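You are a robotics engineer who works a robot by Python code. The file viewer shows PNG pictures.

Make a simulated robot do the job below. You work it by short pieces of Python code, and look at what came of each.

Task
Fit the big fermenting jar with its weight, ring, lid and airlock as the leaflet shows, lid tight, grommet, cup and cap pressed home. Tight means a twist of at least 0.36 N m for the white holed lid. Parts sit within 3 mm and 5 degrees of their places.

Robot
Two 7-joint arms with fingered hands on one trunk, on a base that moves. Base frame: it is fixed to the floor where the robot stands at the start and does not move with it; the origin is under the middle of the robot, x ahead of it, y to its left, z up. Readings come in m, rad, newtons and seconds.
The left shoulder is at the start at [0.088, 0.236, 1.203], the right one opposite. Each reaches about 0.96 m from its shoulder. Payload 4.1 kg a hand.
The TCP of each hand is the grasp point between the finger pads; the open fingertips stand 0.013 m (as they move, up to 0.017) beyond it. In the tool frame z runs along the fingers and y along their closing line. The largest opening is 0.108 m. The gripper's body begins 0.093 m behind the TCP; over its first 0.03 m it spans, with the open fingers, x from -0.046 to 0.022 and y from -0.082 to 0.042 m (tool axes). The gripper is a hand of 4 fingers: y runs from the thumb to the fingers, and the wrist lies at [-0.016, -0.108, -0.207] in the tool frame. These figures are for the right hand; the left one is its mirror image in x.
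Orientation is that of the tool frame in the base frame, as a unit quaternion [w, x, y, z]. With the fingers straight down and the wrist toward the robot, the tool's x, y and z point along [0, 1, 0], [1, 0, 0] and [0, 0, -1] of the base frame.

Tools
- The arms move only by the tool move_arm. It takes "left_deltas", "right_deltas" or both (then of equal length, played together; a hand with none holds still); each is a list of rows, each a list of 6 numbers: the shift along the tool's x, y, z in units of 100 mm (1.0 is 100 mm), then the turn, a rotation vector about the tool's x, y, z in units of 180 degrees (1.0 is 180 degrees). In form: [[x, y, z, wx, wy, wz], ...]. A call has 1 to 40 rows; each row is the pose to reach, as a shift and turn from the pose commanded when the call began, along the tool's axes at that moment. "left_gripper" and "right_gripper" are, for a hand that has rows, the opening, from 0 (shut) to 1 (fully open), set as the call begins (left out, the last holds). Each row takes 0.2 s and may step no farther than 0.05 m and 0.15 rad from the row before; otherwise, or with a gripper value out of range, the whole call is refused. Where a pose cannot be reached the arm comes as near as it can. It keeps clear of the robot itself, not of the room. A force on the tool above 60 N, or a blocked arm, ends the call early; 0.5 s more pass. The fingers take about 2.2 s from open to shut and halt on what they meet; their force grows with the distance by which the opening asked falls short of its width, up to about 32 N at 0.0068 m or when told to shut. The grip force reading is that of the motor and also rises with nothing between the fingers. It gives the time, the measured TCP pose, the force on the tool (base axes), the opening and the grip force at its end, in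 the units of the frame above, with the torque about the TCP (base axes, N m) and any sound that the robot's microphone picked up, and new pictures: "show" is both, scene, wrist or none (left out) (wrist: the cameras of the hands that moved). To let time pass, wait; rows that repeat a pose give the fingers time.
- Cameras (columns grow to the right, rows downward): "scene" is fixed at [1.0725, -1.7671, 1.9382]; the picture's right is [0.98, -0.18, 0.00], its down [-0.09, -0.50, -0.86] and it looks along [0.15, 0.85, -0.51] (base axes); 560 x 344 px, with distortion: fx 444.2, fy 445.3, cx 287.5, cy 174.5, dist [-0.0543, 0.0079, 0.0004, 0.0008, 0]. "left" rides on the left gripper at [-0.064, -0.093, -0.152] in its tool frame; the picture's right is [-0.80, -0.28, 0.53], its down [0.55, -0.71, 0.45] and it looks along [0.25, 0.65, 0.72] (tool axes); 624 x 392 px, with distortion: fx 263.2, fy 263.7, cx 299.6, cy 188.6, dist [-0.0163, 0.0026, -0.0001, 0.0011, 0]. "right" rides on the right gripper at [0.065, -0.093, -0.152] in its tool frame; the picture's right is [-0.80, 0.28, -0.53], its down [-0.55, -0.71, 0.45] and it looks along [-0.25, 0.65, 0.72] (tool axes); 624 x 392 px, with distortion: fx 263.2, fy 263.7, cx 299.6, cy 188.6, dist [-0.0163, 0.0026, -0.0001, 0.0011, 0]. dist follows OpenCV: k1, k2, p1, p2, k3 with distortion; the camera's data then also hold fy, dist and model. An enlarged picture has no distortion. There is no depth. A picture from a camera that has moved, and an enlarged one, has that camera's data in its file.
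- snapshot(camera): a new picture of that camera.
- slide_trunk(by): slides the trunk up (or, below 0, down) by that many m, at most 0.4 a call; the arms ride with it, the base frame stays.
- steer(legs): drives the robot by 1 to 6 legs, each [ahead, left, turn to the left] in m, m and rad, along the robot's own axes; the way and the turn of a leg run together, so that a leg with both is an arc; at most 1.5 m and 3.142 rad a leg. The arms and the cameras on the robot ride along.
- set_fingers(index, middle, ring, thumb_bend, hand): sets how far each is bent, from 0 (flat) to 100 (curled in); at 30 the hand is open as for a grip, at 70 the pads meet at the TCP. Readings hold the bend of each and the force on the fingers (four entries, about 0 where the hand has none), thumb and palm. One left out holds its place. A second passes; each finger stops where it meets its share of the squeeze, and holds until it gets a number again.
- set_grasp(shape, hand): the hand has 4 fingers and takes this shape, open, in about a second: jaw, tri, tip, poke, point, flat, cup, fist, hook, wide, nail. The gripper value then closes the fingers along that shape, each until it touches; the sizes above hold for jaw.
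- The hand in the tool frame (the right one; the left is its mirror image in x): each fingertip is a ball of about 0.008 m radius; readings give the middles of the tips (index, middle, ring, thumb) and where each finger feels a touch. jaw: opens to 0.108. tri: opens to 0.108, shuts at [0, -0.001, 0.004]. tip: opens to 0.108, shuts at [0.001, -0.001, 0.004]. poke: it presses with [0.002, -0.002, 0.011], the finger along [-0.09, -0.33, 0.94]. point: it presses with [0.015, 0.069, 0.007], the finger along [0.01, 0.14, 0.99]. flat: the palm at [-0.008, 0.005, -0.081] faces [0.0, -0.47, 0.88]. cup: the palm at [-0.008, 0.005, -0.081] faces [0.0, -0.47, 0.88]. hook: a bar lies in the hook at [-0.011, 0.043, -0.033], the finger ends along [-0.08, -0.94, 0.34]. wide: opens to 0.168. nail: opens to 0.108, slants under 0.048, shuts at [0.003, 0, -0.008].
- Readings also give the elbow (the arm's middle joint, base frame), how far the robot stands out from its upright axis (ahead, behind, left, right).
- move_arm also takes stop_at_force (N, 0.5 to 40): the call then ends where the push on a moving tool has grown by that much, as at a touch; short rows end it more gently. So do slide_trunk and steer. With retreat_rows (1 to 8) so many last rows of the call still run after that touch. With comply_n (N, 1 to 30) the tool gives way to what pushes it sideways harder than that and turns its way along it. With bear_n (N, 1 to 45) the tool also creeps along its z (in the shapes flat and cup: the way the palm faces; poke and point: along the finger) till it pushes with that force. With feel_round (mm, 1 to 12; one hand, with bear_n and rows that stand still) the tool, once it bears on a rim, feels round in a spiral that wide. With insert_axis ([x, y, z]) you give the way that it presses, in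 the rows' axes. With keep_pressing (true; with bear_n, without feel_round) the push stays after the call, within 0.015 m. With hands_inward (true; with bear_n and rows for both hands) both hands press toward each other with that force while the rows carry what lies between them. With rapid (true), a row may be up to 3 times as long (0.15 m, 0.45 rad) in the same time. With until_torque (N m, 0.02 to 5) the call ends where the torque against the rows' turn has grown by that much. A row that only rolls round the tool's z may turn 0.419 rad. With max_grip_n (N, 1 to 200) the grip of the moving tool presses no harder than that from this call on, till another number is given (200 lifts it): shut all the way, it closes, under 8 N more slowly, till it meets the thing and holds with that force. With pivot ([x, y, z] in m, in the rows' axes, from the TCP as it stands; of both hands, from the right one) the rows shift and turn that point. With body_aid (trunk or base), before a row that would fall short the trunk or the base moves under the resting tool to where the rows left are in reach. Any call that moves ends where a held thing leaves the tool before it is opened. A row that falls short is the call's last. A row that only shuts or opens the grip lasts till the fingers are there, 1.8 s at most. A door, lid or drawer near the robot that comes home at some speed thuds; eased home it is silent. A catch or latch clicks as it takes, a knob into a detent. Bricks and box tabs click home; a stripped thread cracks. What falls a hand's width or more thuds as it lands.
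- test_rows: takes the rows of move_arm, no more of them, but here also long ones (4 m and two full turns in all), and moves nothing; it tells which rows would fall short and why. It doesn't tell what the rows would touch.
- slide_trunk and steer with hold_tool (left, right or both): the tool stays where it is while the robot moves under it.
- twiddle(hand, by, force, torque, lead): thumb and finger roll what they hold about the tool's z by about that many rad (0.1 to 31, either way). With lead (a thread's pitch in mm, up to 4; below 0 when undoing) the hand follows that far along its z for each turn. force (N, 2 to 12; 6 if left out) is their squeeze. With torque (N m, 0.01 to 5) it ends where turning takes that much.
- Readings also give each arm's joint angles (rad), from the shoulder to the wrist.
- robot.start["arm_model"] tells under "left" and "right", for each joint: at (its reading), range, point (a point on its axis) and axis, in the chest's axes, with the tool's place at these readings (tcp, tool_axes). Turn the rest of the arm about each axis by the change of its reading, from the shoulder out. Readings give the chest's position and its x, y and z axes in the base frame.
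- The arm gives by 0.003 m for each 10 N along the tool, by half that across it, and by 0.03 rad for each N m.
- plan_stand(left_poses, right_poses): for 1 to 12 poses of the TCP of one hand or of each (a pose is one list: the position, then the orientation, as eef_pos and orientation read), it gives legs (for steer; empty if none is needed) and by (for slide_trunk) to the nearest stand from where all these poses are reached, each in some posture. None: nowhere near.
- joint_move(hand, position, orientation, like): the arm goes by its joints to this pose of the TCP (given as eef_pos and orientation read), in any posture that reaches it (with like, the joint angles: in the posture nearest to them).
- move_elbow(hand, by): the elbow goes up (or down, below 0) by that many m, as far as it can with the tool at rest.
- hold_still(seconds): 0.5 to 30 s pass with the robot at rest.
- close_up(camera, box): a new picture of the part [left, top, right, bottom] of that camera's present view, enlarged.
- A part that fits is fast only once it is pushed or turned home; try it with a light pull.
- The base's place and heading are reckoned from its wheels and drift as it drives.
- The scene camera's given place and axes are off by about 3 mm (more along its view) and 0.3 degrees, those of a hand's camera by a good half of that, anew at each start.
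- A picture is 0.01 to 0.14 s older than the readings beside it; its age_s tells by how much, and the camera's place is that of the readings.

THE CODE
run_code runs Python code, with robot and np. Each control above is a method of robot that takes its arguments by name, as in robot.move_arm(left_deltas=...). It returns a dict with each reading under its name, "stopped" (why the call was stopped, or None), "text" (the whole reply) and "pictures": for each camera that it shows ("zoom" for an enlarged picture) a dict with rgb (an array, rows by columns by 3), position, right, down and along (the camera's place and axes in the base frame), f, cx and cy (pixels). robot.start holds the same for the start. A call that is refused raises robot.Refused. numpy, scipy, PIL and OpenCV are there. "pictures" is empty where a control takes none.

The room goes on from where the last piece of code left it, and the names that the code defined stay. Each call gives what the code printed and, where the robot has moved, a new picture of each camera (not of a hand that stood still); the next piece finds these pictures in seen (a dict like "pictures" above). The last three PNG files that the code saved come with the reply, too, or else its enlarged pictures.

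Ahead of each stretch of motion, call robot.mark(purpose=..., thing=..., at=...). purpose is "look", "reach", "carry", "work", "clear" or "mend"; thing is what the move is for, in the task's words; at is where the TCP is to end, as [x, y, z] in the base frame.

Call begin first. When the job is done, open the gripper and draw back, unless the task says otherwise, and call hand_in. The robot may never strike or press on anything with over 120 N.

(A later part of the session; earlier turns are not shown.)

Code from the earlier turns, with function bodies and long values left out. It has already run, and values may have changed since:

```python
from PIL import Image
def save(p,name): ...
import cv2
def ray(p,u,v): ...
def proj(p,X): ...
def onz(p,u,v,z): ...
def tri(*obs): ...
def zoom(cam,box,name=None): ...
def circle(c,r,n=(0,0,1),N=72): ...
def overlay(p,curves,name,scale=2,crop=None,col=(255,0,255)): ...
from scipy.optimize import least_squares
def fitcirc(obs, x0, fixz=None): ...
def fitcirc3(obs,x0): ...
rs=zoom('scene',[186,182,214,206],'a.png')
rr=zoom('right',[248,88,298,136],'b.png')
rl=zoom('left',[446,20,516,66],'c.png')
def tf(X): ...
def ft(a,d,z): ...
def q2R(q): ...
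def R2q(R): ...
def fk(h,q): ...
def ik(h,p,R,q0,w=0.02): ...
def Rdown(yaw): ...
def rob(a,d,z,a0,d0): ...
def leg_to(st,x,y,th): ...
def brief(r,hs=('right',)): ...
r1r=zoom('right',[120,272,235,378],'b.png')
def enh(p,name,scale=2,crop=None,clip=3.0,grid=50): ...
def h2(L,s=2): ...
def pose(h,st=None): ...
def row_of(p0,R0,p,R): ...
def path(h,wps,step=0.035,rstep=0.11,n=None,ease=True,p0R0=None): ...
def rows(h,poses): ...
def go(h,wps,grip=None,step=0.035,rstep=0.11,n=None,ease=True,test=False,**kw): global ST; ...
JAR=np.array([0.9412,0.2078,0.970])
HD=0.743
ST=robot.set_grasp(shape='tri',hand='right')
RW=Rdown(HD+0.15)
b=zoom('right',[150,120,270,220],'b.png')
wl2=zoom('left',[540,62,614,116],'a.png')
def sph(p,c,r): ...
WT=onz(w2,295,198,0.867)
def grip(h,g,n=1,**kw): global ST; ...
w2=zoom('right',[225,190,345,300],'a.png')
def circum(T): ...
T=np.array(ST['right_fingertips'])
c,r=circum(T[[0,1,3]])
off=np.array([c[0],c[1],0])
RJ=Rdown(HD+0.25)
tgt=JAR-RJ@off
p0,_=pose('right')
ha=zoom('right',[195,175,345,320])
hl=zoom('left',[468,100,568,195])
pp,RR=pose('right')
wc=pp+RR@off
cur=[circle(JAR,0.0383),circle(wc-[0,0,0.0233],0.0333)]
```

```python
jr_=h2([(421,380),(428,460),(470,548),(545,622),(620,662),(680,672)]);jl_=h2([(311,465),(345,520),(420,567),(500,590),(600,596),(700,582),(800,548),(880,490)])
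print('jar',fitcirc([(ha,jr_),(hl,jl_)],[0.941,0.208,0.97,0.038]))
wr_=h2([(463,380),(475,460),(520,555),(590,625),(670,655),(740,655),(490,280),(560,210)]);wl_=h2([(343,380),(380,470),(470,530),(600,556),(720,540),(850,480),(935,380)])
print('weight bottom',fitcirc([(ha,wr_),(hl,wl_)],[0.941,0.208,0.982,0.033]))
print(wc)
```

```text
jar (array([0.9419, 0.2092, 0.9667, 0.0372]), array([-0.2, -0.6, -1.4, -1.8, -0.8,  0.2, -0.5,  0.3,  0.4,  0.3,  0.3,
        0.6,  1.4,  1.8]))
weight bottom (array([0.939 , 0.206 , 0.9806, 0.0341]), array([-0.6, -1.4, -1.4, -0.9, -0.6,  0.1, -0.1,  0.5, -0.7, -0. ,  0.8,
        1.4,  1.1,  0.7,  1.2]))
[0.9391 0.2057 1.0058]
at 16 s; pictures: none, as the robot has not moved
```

```python
p0,_=pose('right');c=p0+[0.0026,0.0028,0]
go('right',[([c[0],c[1],0.998],RJ),([c[0],c[1],0.952],RJ)],step=0.006,stop_at_force=2.5)
print(ST['text'][:300])
ha=zoom('right',[195,175,345,320],'a.png');hl=zoom('left',[468,100,568,195],'b.png')
```

```text
t 18.5 stopped: stopped in row 10 (right hand): the force on the tool changed by as much as was asked; the commanded pose now lies on the row's line, as far along as the tool got
right pos [0.9398, 0.2107, 0.9703] q [-0.002, 0.283, 0.959, 0.002] F [0.0, -1.2, -0.4] T [0.03, -0.02, 0.0] w 0.0144 gf 13.7 ff [5.0, 8.6, 0.1, 0.1, 12.5, 0.1] joints [1.356, 0.394, -0.995, 1.405, -2.313, 1.391, -2.201]
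t: 18.5
left_eef_pos: [0.7264, 0.3221, 1.1765]
left_orientation: [0.0, 0.403, 0.915, -0.002]
left_contact_force: [0.0, 0.2, 0.4]
left_torque: [-0.01, 0.0, 0.0]
left_grip_width: 0.1077
left_grasp_force: 0.1
left_shape: jaw
left_bend: [30.0, 30.0, 30.0, 30.0]
left_finger forces: [0.1, 0.1, 0.0, 0.0, 0
at 19 s; pictures: scene, right, a.png, b.png
```

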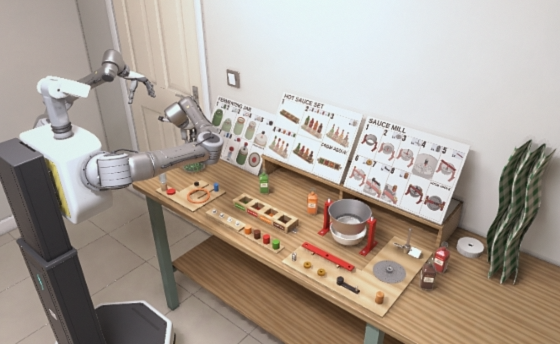

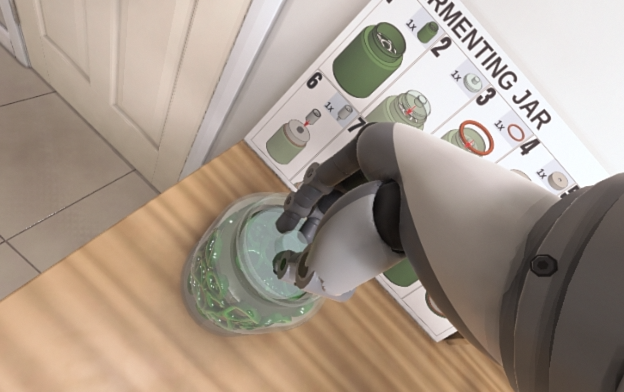

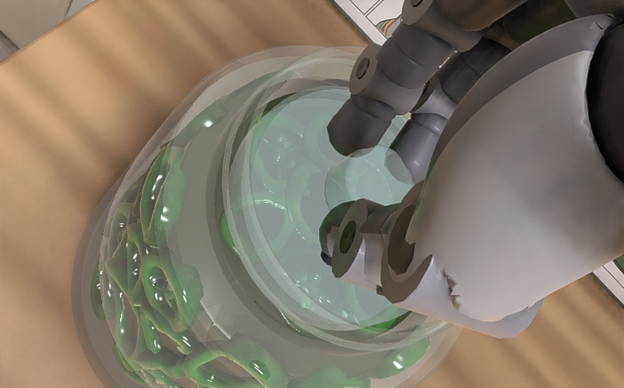

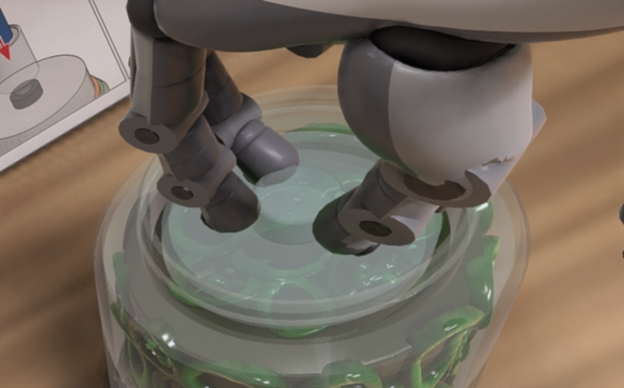

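```python
print(ST['text'][ST['text'].find('right_eef'):])
hl=zoom('left',[470,105,545,175]);enh(hl,'a.png',clip=2)
ha=zoom('right',[255,160,345,250]);enh(ha,'b.png',clip=2)
sz=zoom('scene',[172,128,222,180],'c.png')
```

```text
right_eef_pos: [0.9398, 0.2107, 0.9703]
right_orientation: [-0.002, 0.283, 0.959, 0.002]
right_contact_force: [0.0, -1.2, -0.4]
right_torque: [0.03, -0.02, 0.0]
right_grip_width: 0.0144
right_grasp_force: 13.7
right_shape: tri
right_bend: [67.0, 64.0, 100.0, 64.0]
right_finger forces: [5.0, 8.6, 0.1, 0.1, 12.5, 0.1]
right_fingertips: [[0.01, 0.013, 0.0044], [-0.0101, 0.015, 0.0044], [-0.0262, -0.0054, -0.0711], [0.0008, -0.0152, 0.0029]]
right_touch: [[0.0068, 0.0089, 0.004], [-0.0079, 0.011, 0.0035], -, [0.0008, -0.0098, 0.0038]]
right_joint angles: [1.356, 0.394, -0.995, 1.405, -2.313, 1.391, -2.201]
right_elbow: [1.0377, -0.1931, 1.147]
right joints allow a turn about the tool's z of: [1.745, -0.524]
trunk travel left (down, up): [-0.698, 0.242]
robot x, y, heading: [0.5142, -0.3204, 0.743]
stands out: [0.731, 0.289, 0.643, 0.335]
chest position: [0.515, -0.3139, 1.1901]
chest axes: [[0.737, 0.6759, -0.0044], [-0.6759, 0.737, -0.0016], [0.0021, 0.0042, 1.0]]
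stopped in row 10 (right hand): the force on the tool changed by as much as was asked; the commanded pose now lies on the row's line, as far along as the tool got
at 19 s; pictures: a.png, b.png, c.png
```

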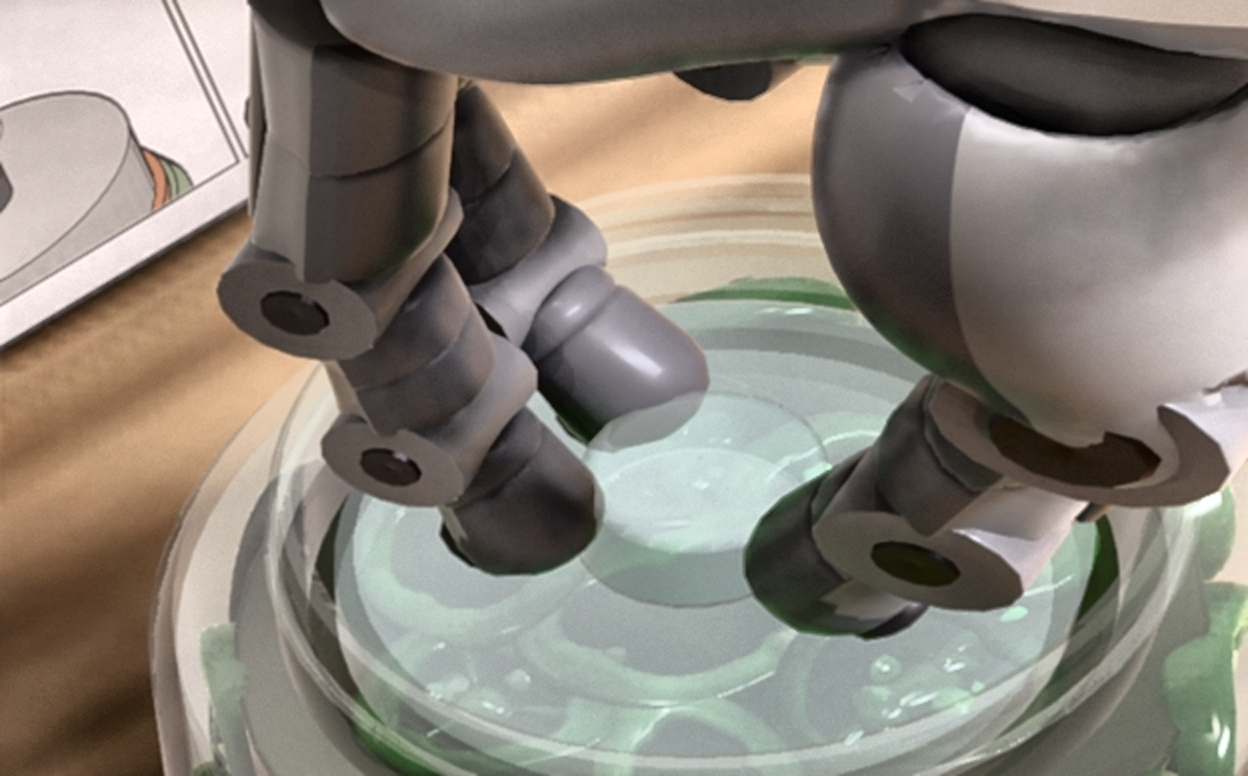

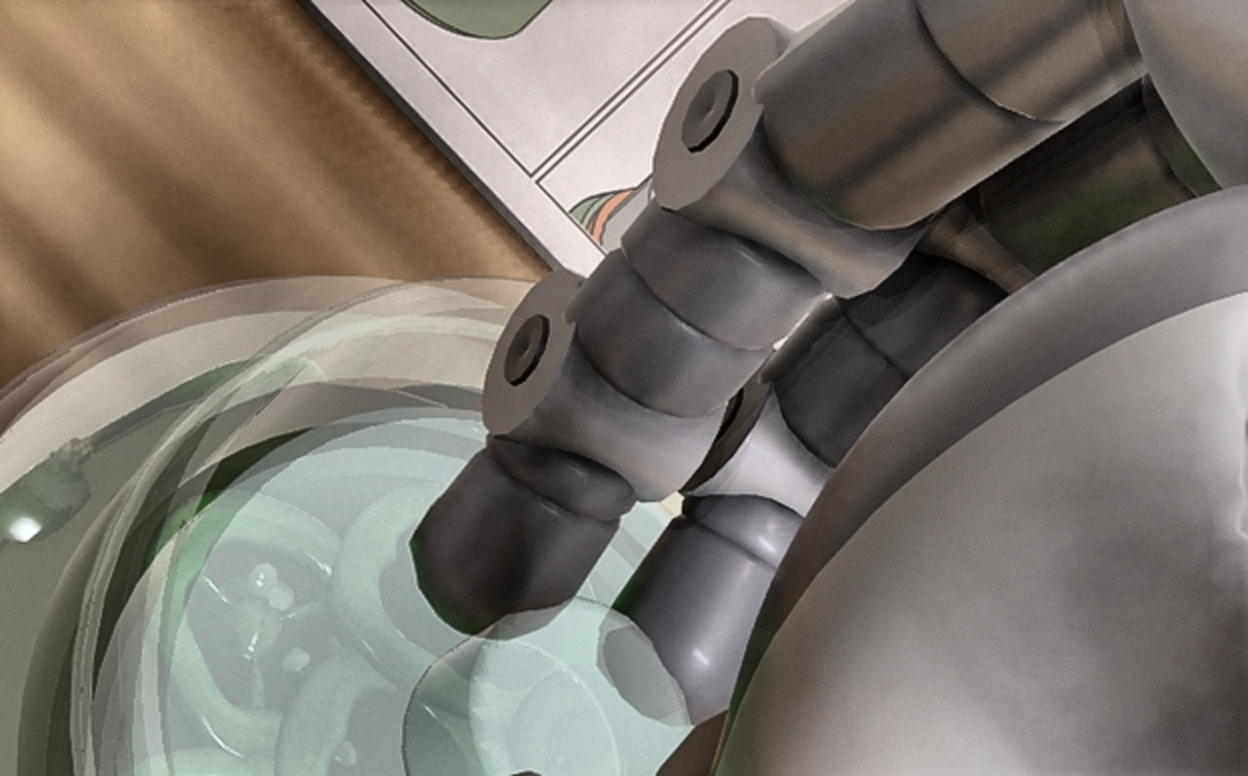

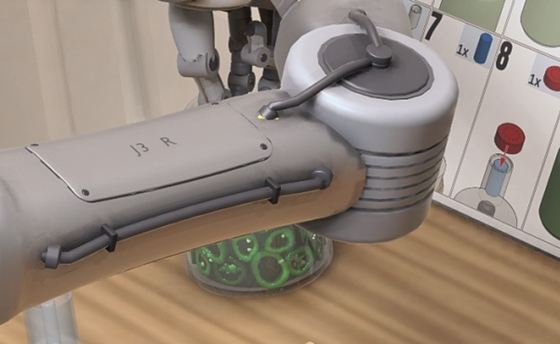

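```python
pp,RR=pose('right')
def tool(X): return RR.T@(np.array(X)-pp)
print('DIP',tool(tri((hl,*h2([(390,463)])[0]),(ha,*h2([(527,350)])[0]))[0]),'PIP',tool(tri((hl,*h2([(293,312)])[0]),(ha,*h2([(710,110)])[0]))[0]))
ha2=zoom('right',[220,190,330,320]);hl2=zoom('left',[470,112,565,190])
print('thumb joint in left',tool(onz(hl,457,281,0.975)),tool(onz(hl,457,281,0.98)))
cur=[circle(JAR,0.0383),circle(pp+RR@off-[0,0,0.0233],0.0333),circle(JAR-[0,0,0.0015],0.0408)]
overlay(enh(ha2,'a.png',clip=2),cur,'a.png');overlay(enh(hl2,'b.png',clip=2),cur,'b.png')
print('jar in tool',tool(JAR),'weight',off)
```

```text
DIP [ 0.0202  0.0179 -0.0118] PIP [ 0.0218  0.0279 -0.036 ]
thumb joint in left [ 0.0021 -0.0258 -0.0048] [ 0.005  -0.0272 -0.0097]
jar in tool [-0.0028 -0.0017  0.0003] weight [-0.0026  0.0013  0.    ]
at 19 s; pictures: a.png, b.png
```

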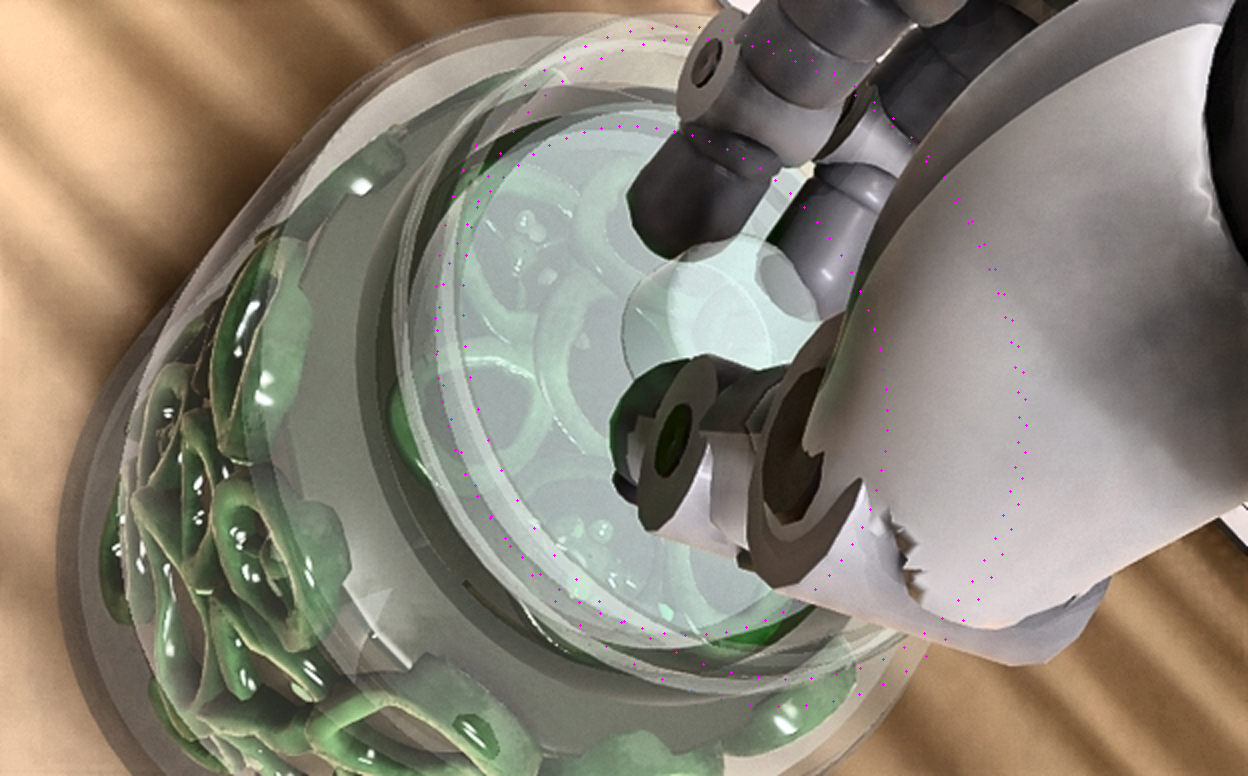

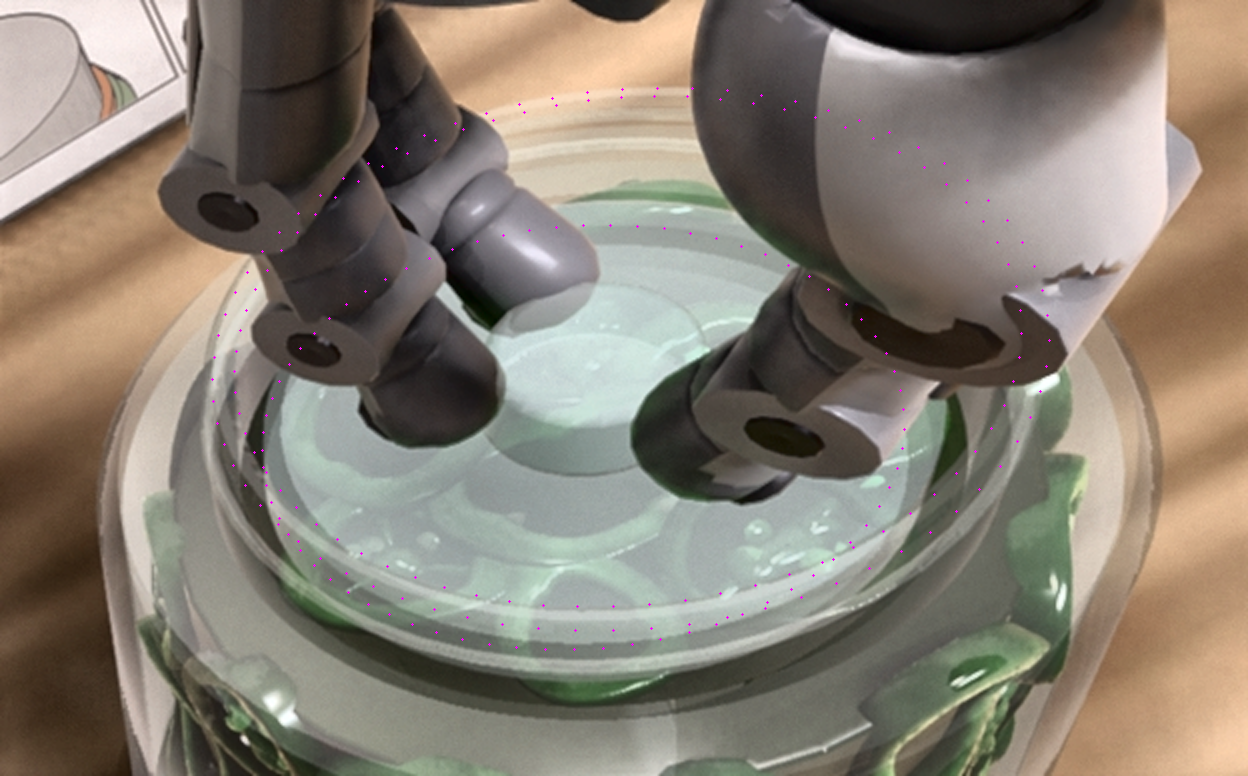

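```python
p0,_=pose('right');c=p0+RR@np.array([0,-0.0025,0])
go('right',[([c[0],c[1],0.9700],RJ),([c[0],c[1],0.953],RJ)],step=0.004,ease=False,stop_at_force=3)
print(ST['right_fingertips'])
ha2=zoom('right',[220,190,330,320]);hl2=zoom('left',[470,112,565,190])
pp,RR=pose('right');print('jar in tool',tool(JAR))
cur=[circle(JAR,0.0383),circle(pp+RR@off-[0,0,0.0245],0.0333)]
overlay(enh(ha2,'a.png',clip=2),cur,'a.png');overlay(enh(hl2,'b.png',clip=2),cur,'b.png')
```

```text
t 19.7 stopped: stopped in row 3 (right hand): the force on the tool changed by as much as was asked; the commanded pose now lies on the row's line, as far along as the tool got
right pos [0.9383, 0.2066, 0.9692] q [-0.002, 0.288, 0.958, 0.0] F [0.3, 0.9, -0.4] T [0.0, 0.01, 0.0] w 0.0145 gf 14.1 ff [5.1, 6.9, 0.1, 0.0, 12.0, 0.1] joints [1.354, 0.396, -0.998, 1.412, -2.316, 1.396, -2.187]
[[0.01, 0.013, 0.0044], [-0.0101, 0.015, 0.0044], [-0.0262, -0.0054, -0.0711], [0.0008, -0.0152, 0.0029]]
jar in tool [-0.0018  0.0026 -0.0008]
at 20 s; pictures: scene, a.png, b.png
```

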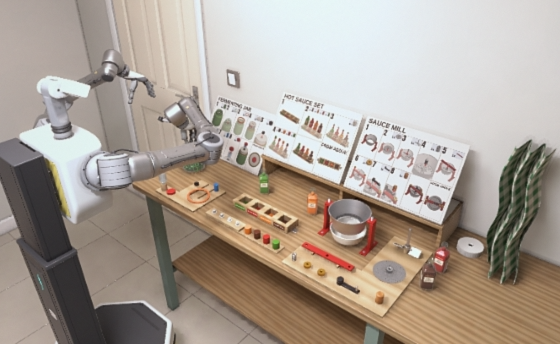

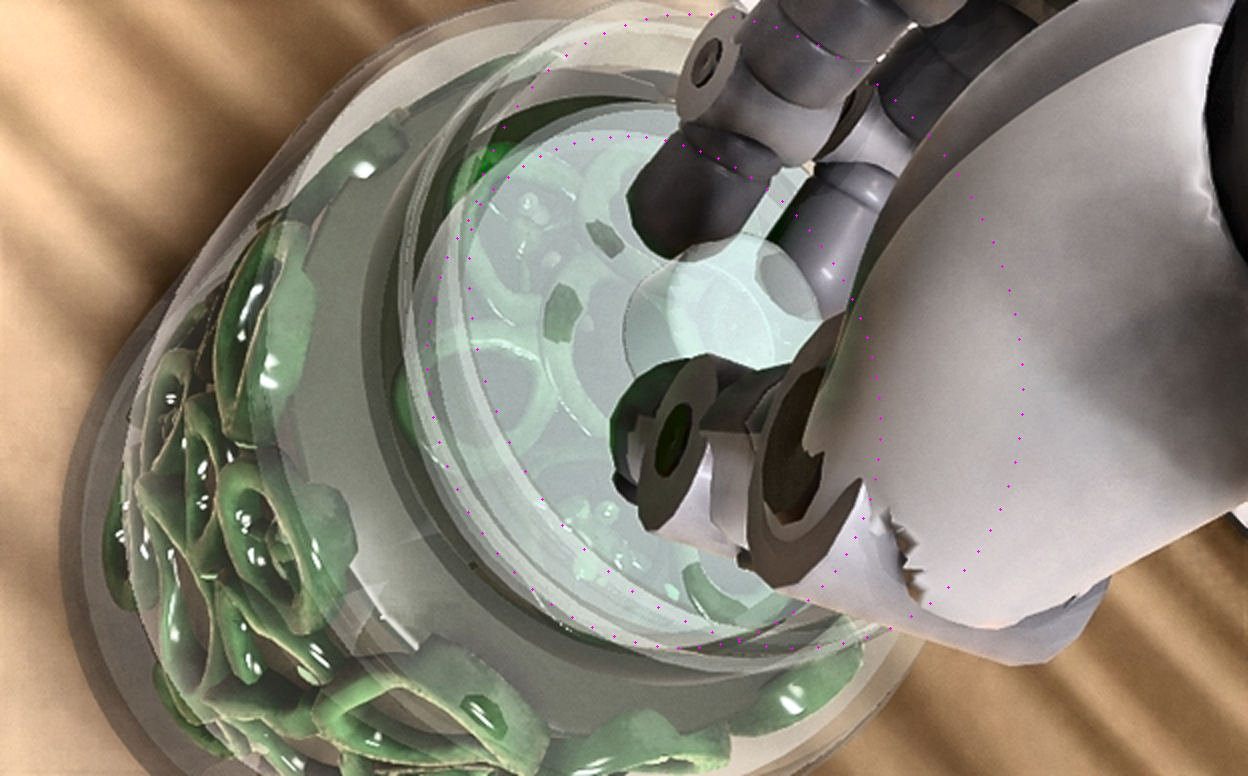

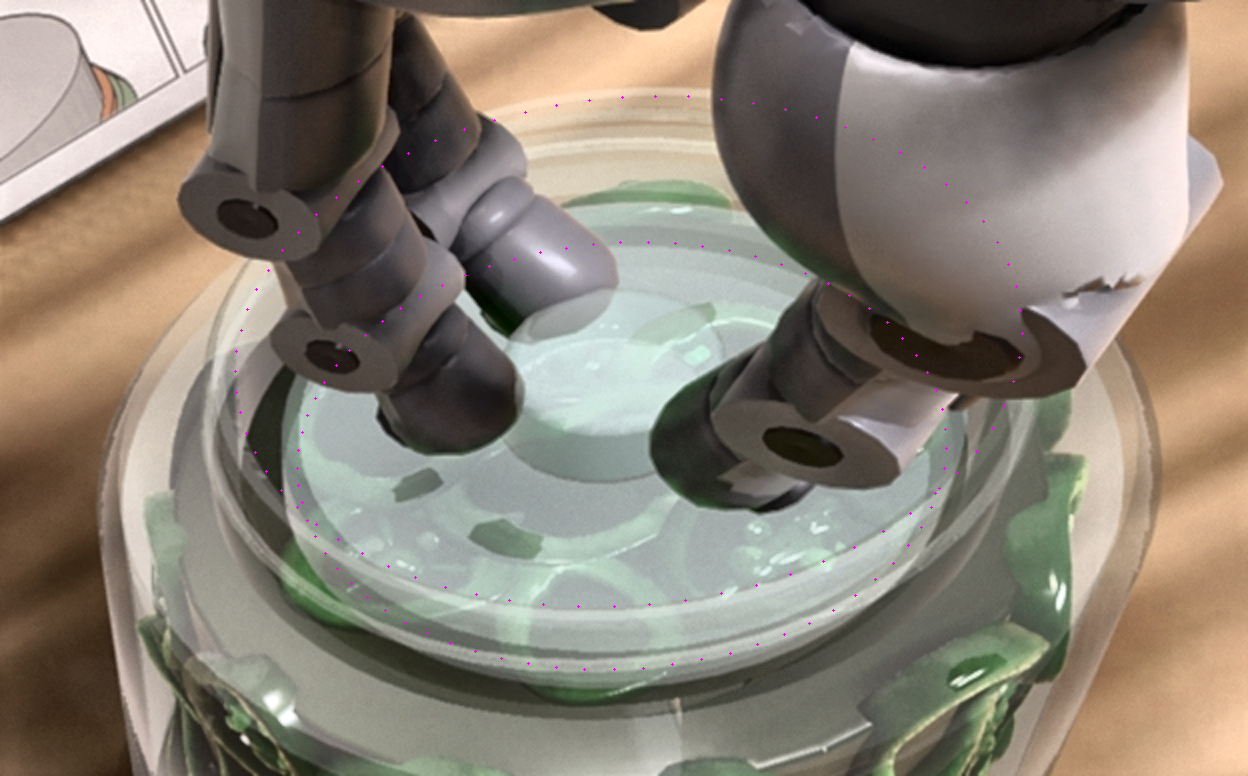

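```python
def edges_color(p,maskf,ret=False):
    im=np.asarray(p['rgb']).astype(np.float32)
    m=maskf(im).astype(np.uint8)
    m=cv2.morphologyEx(m,cv2.MORPH_OPEN,np.ones((3,3),np.uint8))
    cs,_=cv2.findContours(m,cv2.RETR_LIST,cv2.CHAIN_APPROX_NONE)
    cs=sorted(cs,key=lambda c:-cv2.contourArea(c));return [c[:,0].astype(float) for c in cs],m
def orange(im):
    hsv=cv2.cvtColor(im.astype(np.uint8),cv2.COLOR_RGB2HSV);return ((hsv[...,0]<11)|(hsv[...,0]>175))&(hsv[...,1]>100)&(im[...,0]>150)
cs,m=edges_color(r1r,orange);print([len(c) for c in cs[:4]])
def ringfit(views,x0,ro=0.05,ri=0.0425,th=0.004,free=True):
    # views: (p,outer pts,inner pts); model: flat ring, silhouettes
    def res(x):
        n=np.array([x[3],x[4],1.]);n/=np.linalg.norm(n);o=[]
        Ro,Ri,Th=(x[5],x[6],x[7]) if free else (ro,ri,th)
        for p,out,inn in views:
            for pts,kind in ((out,0),(inn,1)):
                if len(pts)==0: continue
                D=np.array([ray(p,*q)[1] for q in pts]);a=np.array(p['position']);rad=[]
                for c in (x[:3],x[:3]-n*Th):
                    X=a+D*(((c-a)@n)/(D@n))[:,None];rad.append(np.linalg.norm(X-c,axis=1))
                o+=list((np.minimum(*rad)-Ro)*1000) if kind==0 else list((np.maximum(*rad)-Ri)*1000)
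        if free: o+=[(x[5]-ro)*3000,(x[7]-th)*500]
        return np.array(o)
    s=least_squares(res,np.r_[x0,ro,ri,th] if free else np.array(x0),x_scale=([.001]*3+[.02]*2+[.001]*3)[:8 if free else 5],loss='soft_l1',f_scale=0.4)
    return s.x,float(np.sqrt(np.mean(s.fun**2)))
V1=(r1r,cs[0][::12],cs[1][::12])
print(ringfit([V1],[0.967,-0.0715,0.861,-0.01,-0.1]))
Vs=[]
for pz in (rs,rr,rl):
    c2,m2=edges_color(pz,orange);print([len(c) for c in c2[:4]]);Vs.append((pz,c2[0][::12],c2[1][::12]))
Image.fromarray(np.vstack([m*255,edges_color(rr,orange)[1]*255,edges_color(rl,orange)[1]*255])).save('a.png')
print(ringfit(Vs[1:],[0.972,-0.0815,0.861,-0.01,-0.1]))
```

```text
[1943, 58, 32, 30]
(array([ 0.8976, -0.0663,  1.2509,  0.2927, -0.2028,  0.0009,  0.0018,
        0.0043]), 11.34134680271077)
[511, 550, 26, 12]
[292, 667, 396, 16]
[1002, 874]
(array([ 0.9695, -0.0805,  0.8581, -0.1039, -0.101 ,  0.046 ,  0.0431,
       -0.    ]), 23.130871661864248)
at 20 s; pictures: a.png
```

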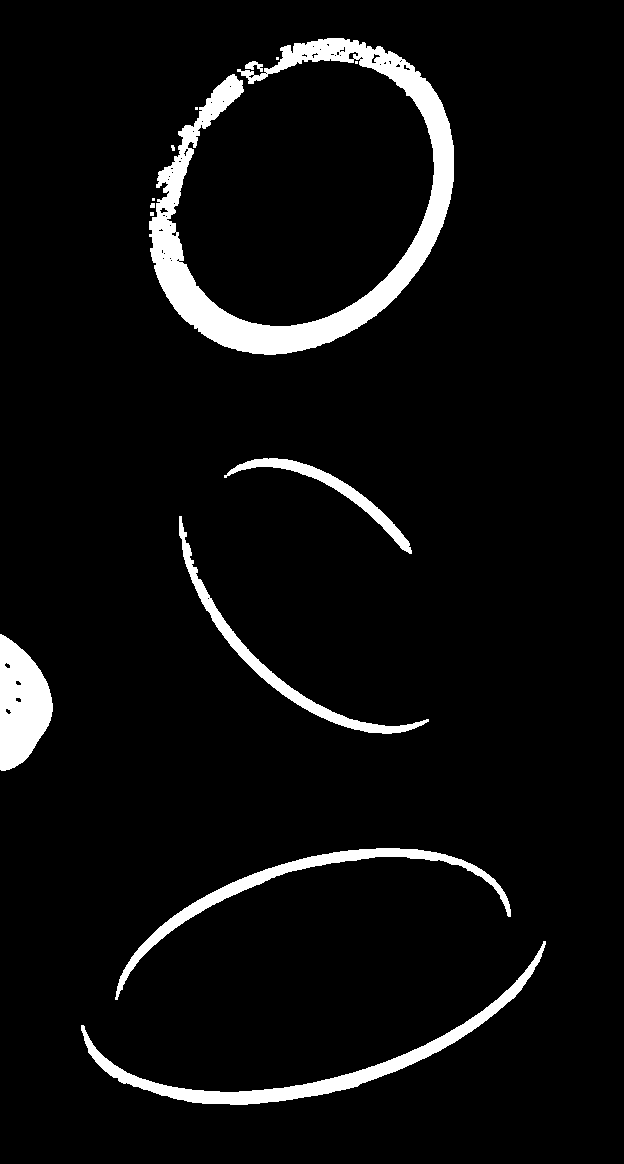

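```python
def orange(im,thr=None):
    lab=cv2.cvtColor(cv2.GaussianBlur(im,(3,3),0).astype(np.uint8),cv2.COLOR_RGB2LAB).astype(np.float32);a=lab[...,1]-128
    return a>(thr or 19)
def ringview(p,thr=19):
    cs,m=edges_color(p,lambda im:orange(im,thr));return (p,cs[0][::12],cs[1][::12]),m
V1,m1=ringview(r1r,22);Va,ma=ringview(rr,19);Vb,mb=ringview(rl,19);Vc,mc=ringview(rs,19)
Image.fromarray(np.vstack([np.hstack([m1,ma]),np.hstack([mb,cv2.resize(mc,(624,388))])])*255).save('a.png')
print(ringfit([V1],[0.967,-0.0715,0.861,-0.01,-0.1]))
print(ringfit([Va,Vb],[0.972,-0.0815,0.861,-0.01,-0.1]))
print(ringfit([Va,Vb,Vc],[0.972,-0.0815,0.861,-0.01,-0.1]))
```

```text
(array([ 0.9708, -0.0716,  0.8518, -0.0099, -0.0985,  0.05  ,  0.0426,
        0.004 ]), 0.12496401093610357)
(array([ 0.9736, -0.0826,  0.8585, -0.0106, -0.1094,  0.0494,  0.0419,
        0.0032]), 2.4127663328290496)
(array([ 0.9714, -0.0821,  0.8605, -0.0188, -0.1086,  0.0487,  0.0416,
        0.0034]), 3.6968438298825825)
at 20 s; pictures: a.png
```

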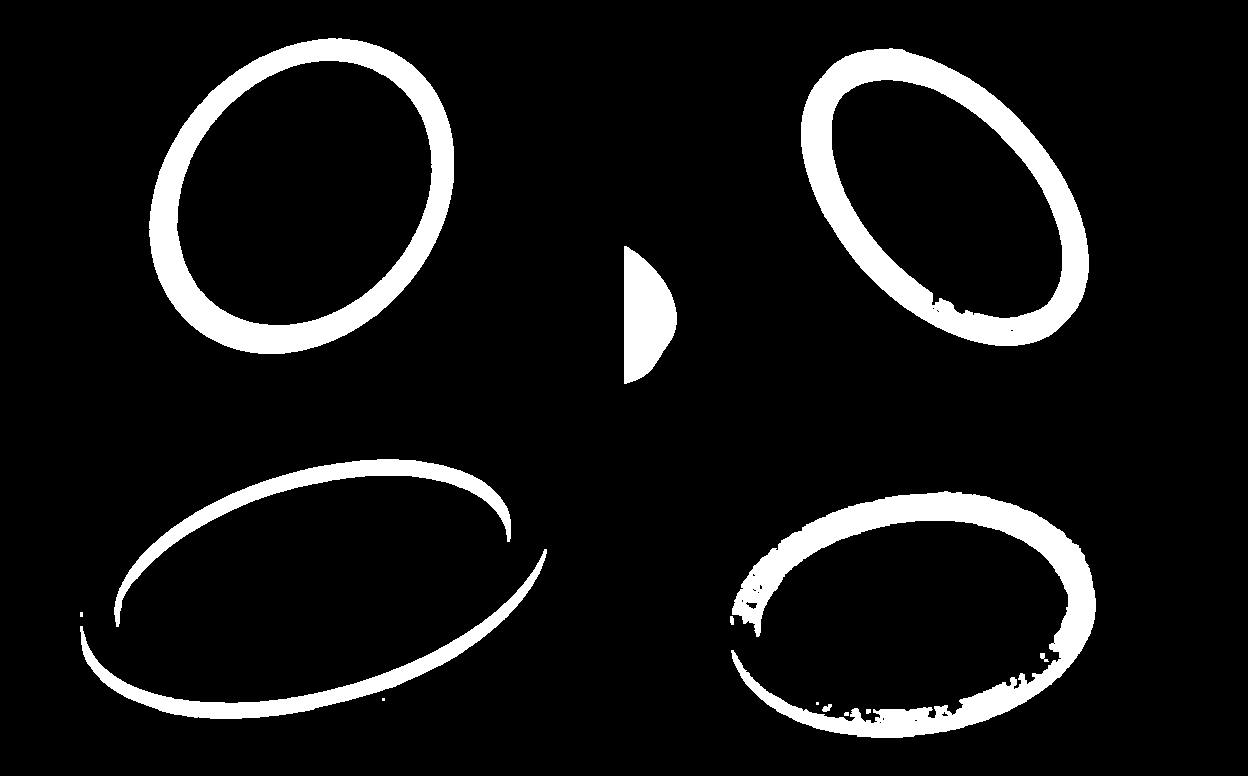

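```python
RC=np.array([0.9693,-0.0715,0.8595]);RN=np.array([-0.01,-0.10,1]);RN/=np.linalg.norm(RN)
def Rn(n,yaw):
    z=-np.array(n)/np.linalg.norm(n);y=np.array([np.cos(yaw),np.sin(yaw),0]);y-=z*(y@z);y/=np.linalg.norm(y);return np.stack([np.cross(y,z),y,z],1)
p0,_=pose('right')
for yaw in (-0.1,0.05,0.2):
    RG=Rn(RN,yaw)
    go('right',[(p0+[0,0,0.045],RJ),(p0*0.6+RC*0.4+[0,0,0.08],Rn([0,0,1],0.65)),(RC+RN*0.035,RG),(RC+RN*0.003,RG)],test=True)
```

```text
16 every row is in reach
right fingertips at the last pose, as now bent (base frame): [[0.983, -0.063, 0.86], [0.984, -0.083, 0.858], [0.961, -0.105, 0.931], [0.955, -0.07, 0.86]]
14 every row is in reach
right fingertips at the last pose, as now bent (base frame): [[0.981, -0.061, 0.86], [0.986, -0.081, 0.858], [0.965, -0.106, 0.931], [0.955, -0.073, 0.86]]
14 every row is in reach
right fingertips at the last pose, as now bent (base frame): [[0.98, -0.06, 0.86], [0.987, -0.078, 0.858], [0.969, -0.106, 0.931], [0.955, -0.075, 0.859]]
at 20 s; pictures: scene
```

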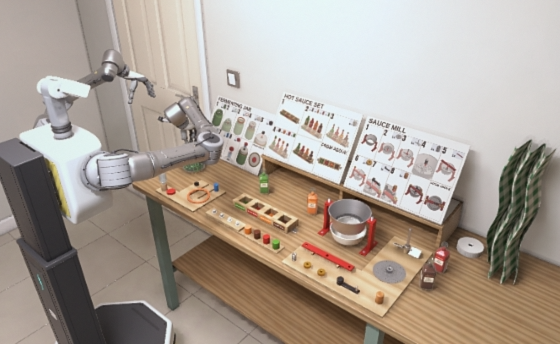

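```python
robot.mark(purpose='clear',thing='glass weight',at=(p0+[0,0,0.035]).tolist())
p0,R0=pose('right')
rw=[[0,0,0,0,0,0]]*2+rows('right',path('right',[(p0+[0,0,0.035],R0)],n=3))
ST=robot.move_arm(right_deltas=rw,right_gripper=0.25);brief(ST)
hl2=zoom('left',[470,112,565,190]);ha2=zoom('right',[195,175,345,320])
enh(hl2,'a.png',clip=2);enh(ha2,'b.png',clip=2)
print('knob',tri((hl2,310,190),(ha2,330,190)))
```

```text
t 22.7 stopped: None
right pos [0.9358, 0.2062, 1.0044] q [-0.001, 0.287, 0.958, -0.003] F [0.5, 0.0, 0.4] T [-0.01, 0.01, -0.02] w 0.0287 gf 0.1 ff [0.0, 0.1, 0.0, 0.0, 0.1, 0.0] joints [1.408, 0.408, -0.979, 1.408, -2.265, 1.438, -2.201]
knob (array([0.924 , 0.2066, 0.9942]), [0.0035, 0.0035])
at 23 s; pictures: scene, right, a.png, b.png
```

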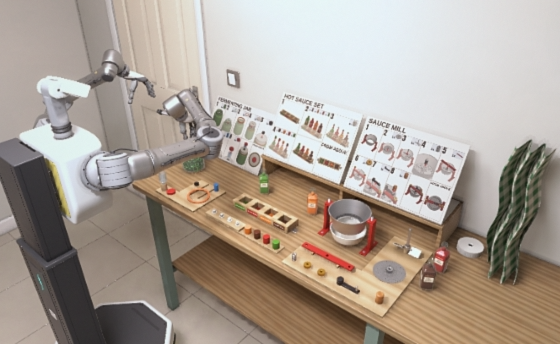

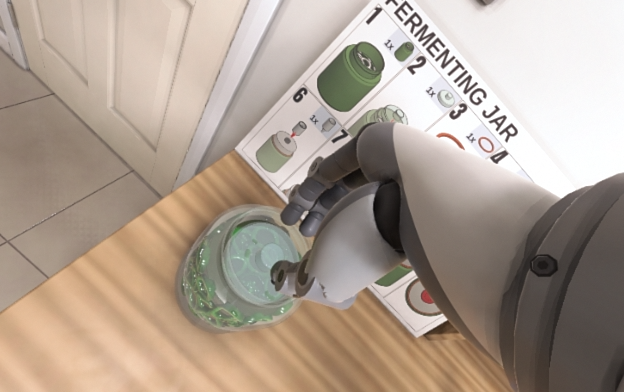

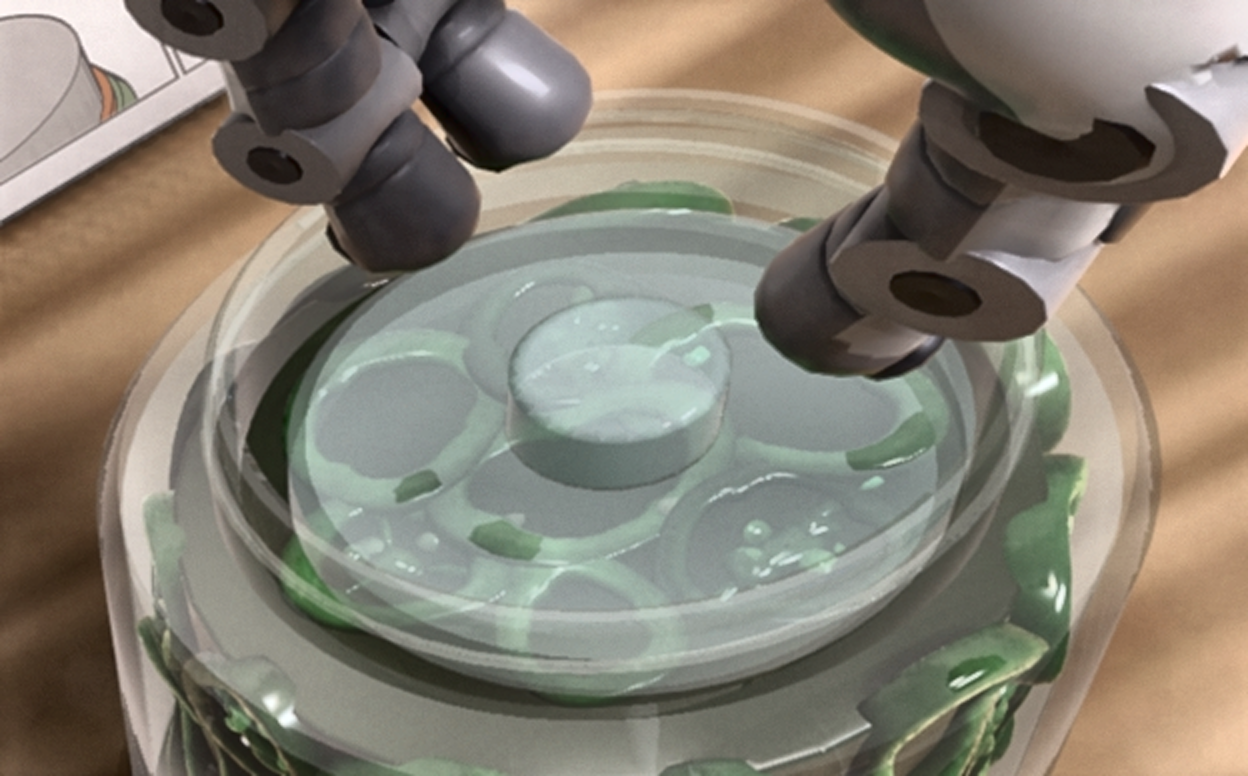

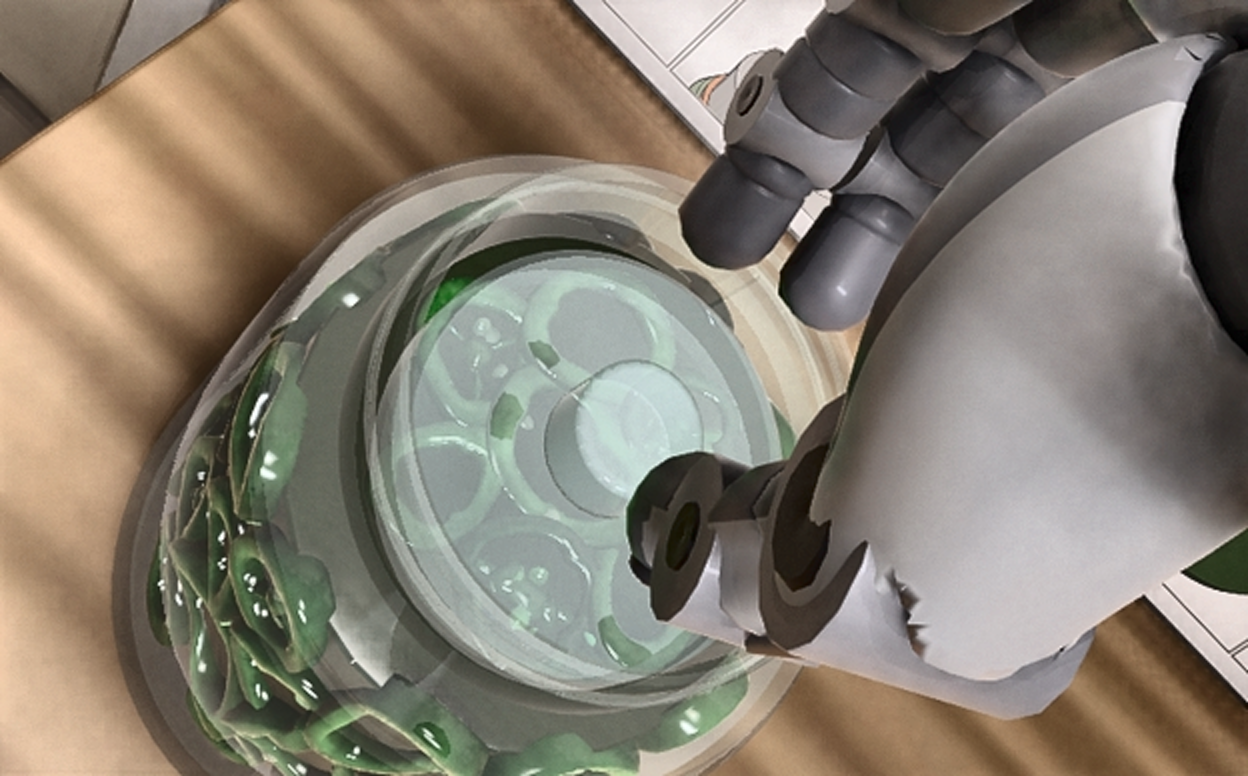

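```python
K,e=tri((hl2,*h2([(620,370)])[0]),(ha2,*h2([(640,433)])[0]));print('knob',K,e)
rl_=h2([(212,340),(250,260),(310,207),(620,90),(720,91),(820,112),(890,145),(203,420)])
rr_=h2([(375,330),(400,275),(440,228),(490,192),(540,172),(600,165),(660,175),(838,370)])
x,e=fitcirc([(hl2,rl_),(ha2,rr_)],[0.941,0.208,0.9685,0.041]);print('rim',x,e)
il=h2([(330,540),(420,585),(520,608),(620,612),(720,598),(820,565),(900,515)]);ir=h2([(420,420),(445,505),(500,580),(560,635),(630,668),(690,670)])
print('rim in',fitcirc([(hl2,il),(ha2,ir)],[0.941,0.208,0.97,0.038]))
sl_=h2([(99,500),(120,400),(180,310),(1090,297),(1140,370),(1158,470)]);sr_=h2([(330,230),(400,183),(480,158),(560,156),(795,680)])
print('shoulder',fitcirc([(hl2,sl_),(ha2,sr_)],[0.941,0.208,0.941,0.055]))
dl=h2([(292,420),(330,335),(400,272),(520,222),(650,210),(780,228),(955,385),(970,440)]);dr=h2([(430,318),(480,272),(560,250),(650,268),(720,320),(770,400)])
print('disc top',fitcirc([(hl2,dl),(ha2,dr)],[0.941,0.208,0.955,0.034]))
```

```text
knob [0.9357 0.2057 0.9725] [0.0001, 0.0001]
rim [0.9378 0.2076 0.9696 0.0421] [-0.2  0.6  0.2  1.4  1.2  0.4 -0.7 -0.3  0.1  0.1 -0.2 -0.2  0.   0.2
  0.3 -2.9]
rim in (array([0.9424, 0.2095, 0.9633, 0.0361]), array([-0.2, -0.1,  0.2,  0.6,  1. ,  1.6,  1.8,  0.1, -1.1, -2.4, -1.7,
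       -0.3,  0.3]))
shoulder (array([0.9388, 0.2088, 0.9439, 0.0543]), array([-0. ,  0.3,  0.5,  0.5,  0.6,  0.4, -0.2, -0.3, -0.2,  0.2, -1.6]))
disc top (array([0.9373, 0.2064, 0.9566, 0.0339]), array([-0.5,  0. ,  0.5,  0.6, -0. ,  0. , -0.7,  0.4,  0.2,  0.3, -0.2,
       -0.3, -0.4, -0. ]))
at 23 s; pictures: none, as the robot has not moved
```

```python
for nm,pz,rim,inn,sh,kn,dd in (('left',hl2,rl_,il,sl_,(620,370),dl),('right',ha2,rr_[:-1],ir,sr_[:-1],(640,433),dr)):
    x,e=fitcirc([(pz,rim)],[0.941,0.208,0.9685,0.041],fixz=0.9685);print(nm,'rim',x,e)
    x,e=fitcirc([(pz,inn)],[0.941,0.208,0.9685,0.041],fixz=0.970);print(nm,'in',x,e)
    x,e=fitcirc([(pz,sh)],[0.941,0.208,0.9685,0.055],fixz=0.941);print(nm,'sh',x,e)
    x,e=fitcirc([(pz,dd)],[0.941,0.208,0.9685,0.034],fixz=0.956);print(nm,'disc',x,e)
    print(nm,'knob',onz(pz,*h2([kn])[0],0.969))
def jarcurves(c): 
    c=np.array([c[0],c[1],0]);return [circle(c+[0,0,0.970],0.0383),circle(c+[0,0,0.9685],0.0408),circle(c+[0,0,0.941],0.055)]
overlay(enh(hl2,'a.png',clip=2),jarcurves([0.9405,0.208]),'a.png');overlay(enh(ha2,'b.png',clip=2),jarcurves([0.9405,0.208]),'b.png')
```

```text
left rim [0.9406 0.2084 0.9685 0.0411] [-0.2  0.1 -0.7  0.4  0.5  0.1 -0.7  0.4]
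left in [0.9389 0.2082 0.97   0.0367] [ 0.1 -0.1 -0.1  0.   0.   0.1 -0.1]
left sh [0.9413 0.2087 0.941  0.0549] [-0.1  0.   0.1 -0.2  0.1  0. ]
left disc [0.9382 0.2064 0.956  0.0338] [-0.3 -0.   0.3  0.4 -0.3 -0.2 -0.5  0.6]
left knob [0.9379 0.2056 0.969 ]
right rim [0.9391 0.2068 0.9685 0.0435] [-0.   0.1 -0.1 -0.1  0.   0.1 -0.1]
right in [0.9449 0.2134 0.97   0.0412] [-0.   0.2 -0.4  0.1  0.4 -0.2]
right sh [0.9418 0.2063 0.941  0.0581] [-0.  0. -0.  0.]
right disc [0.9373 0.206  0.956  0.0345] [-0.2  0.2 -0.  -0.  -0.1  0.1]
right knob [0.9377 0.2065 0.969 ]
at 23 s; pictures: a.png, b.png
```

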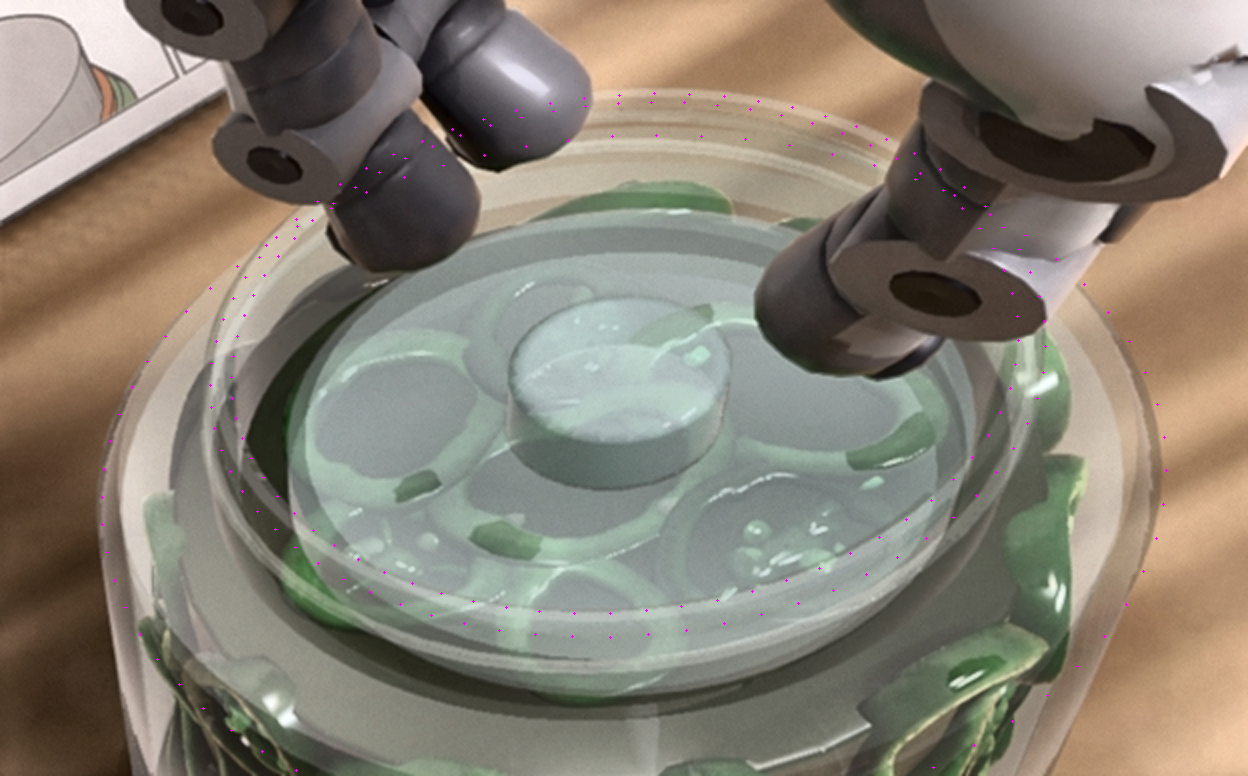

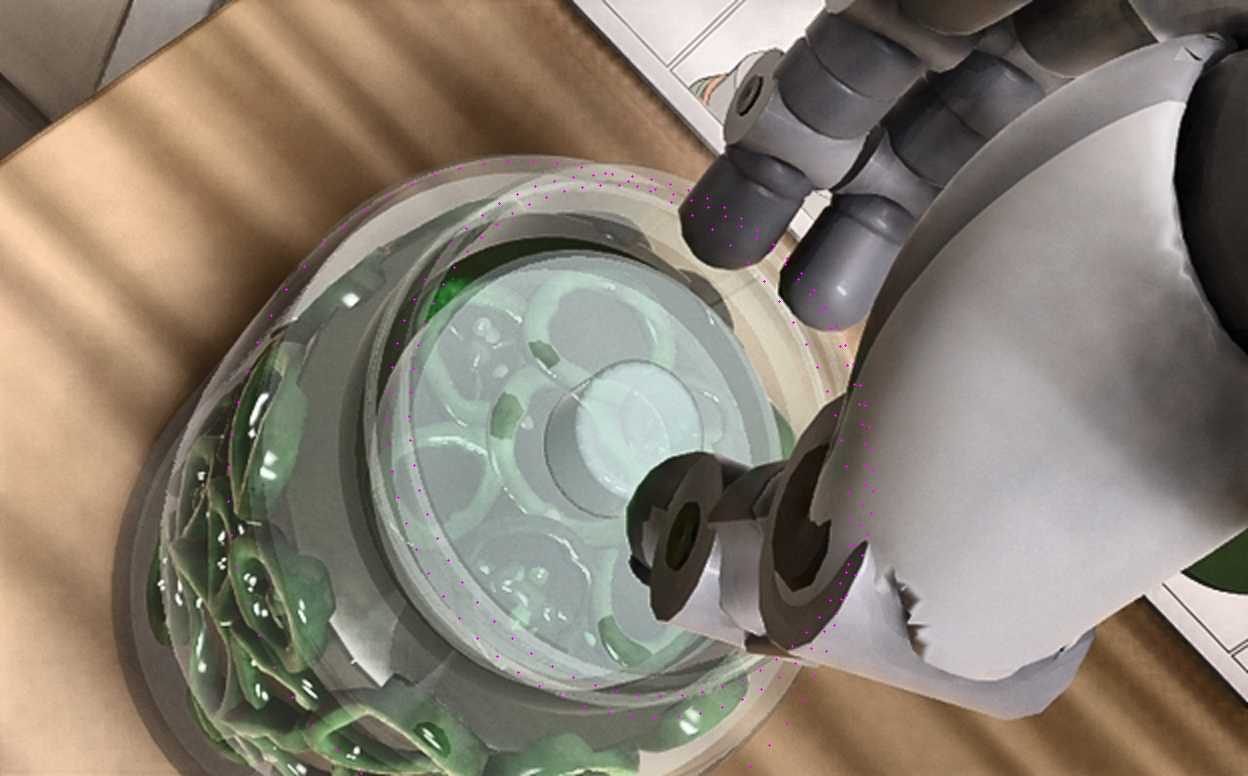

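```python
ha3=zoom('right',[216,203,310,311]);hl3=zoom('left',[474,120,556,184])
enh(ha3,'a.png',clip=3,scale=3);enh(hl3,'b.png',clip=3)
```

```text
at 23 s; pictures: a.png, b.png
```

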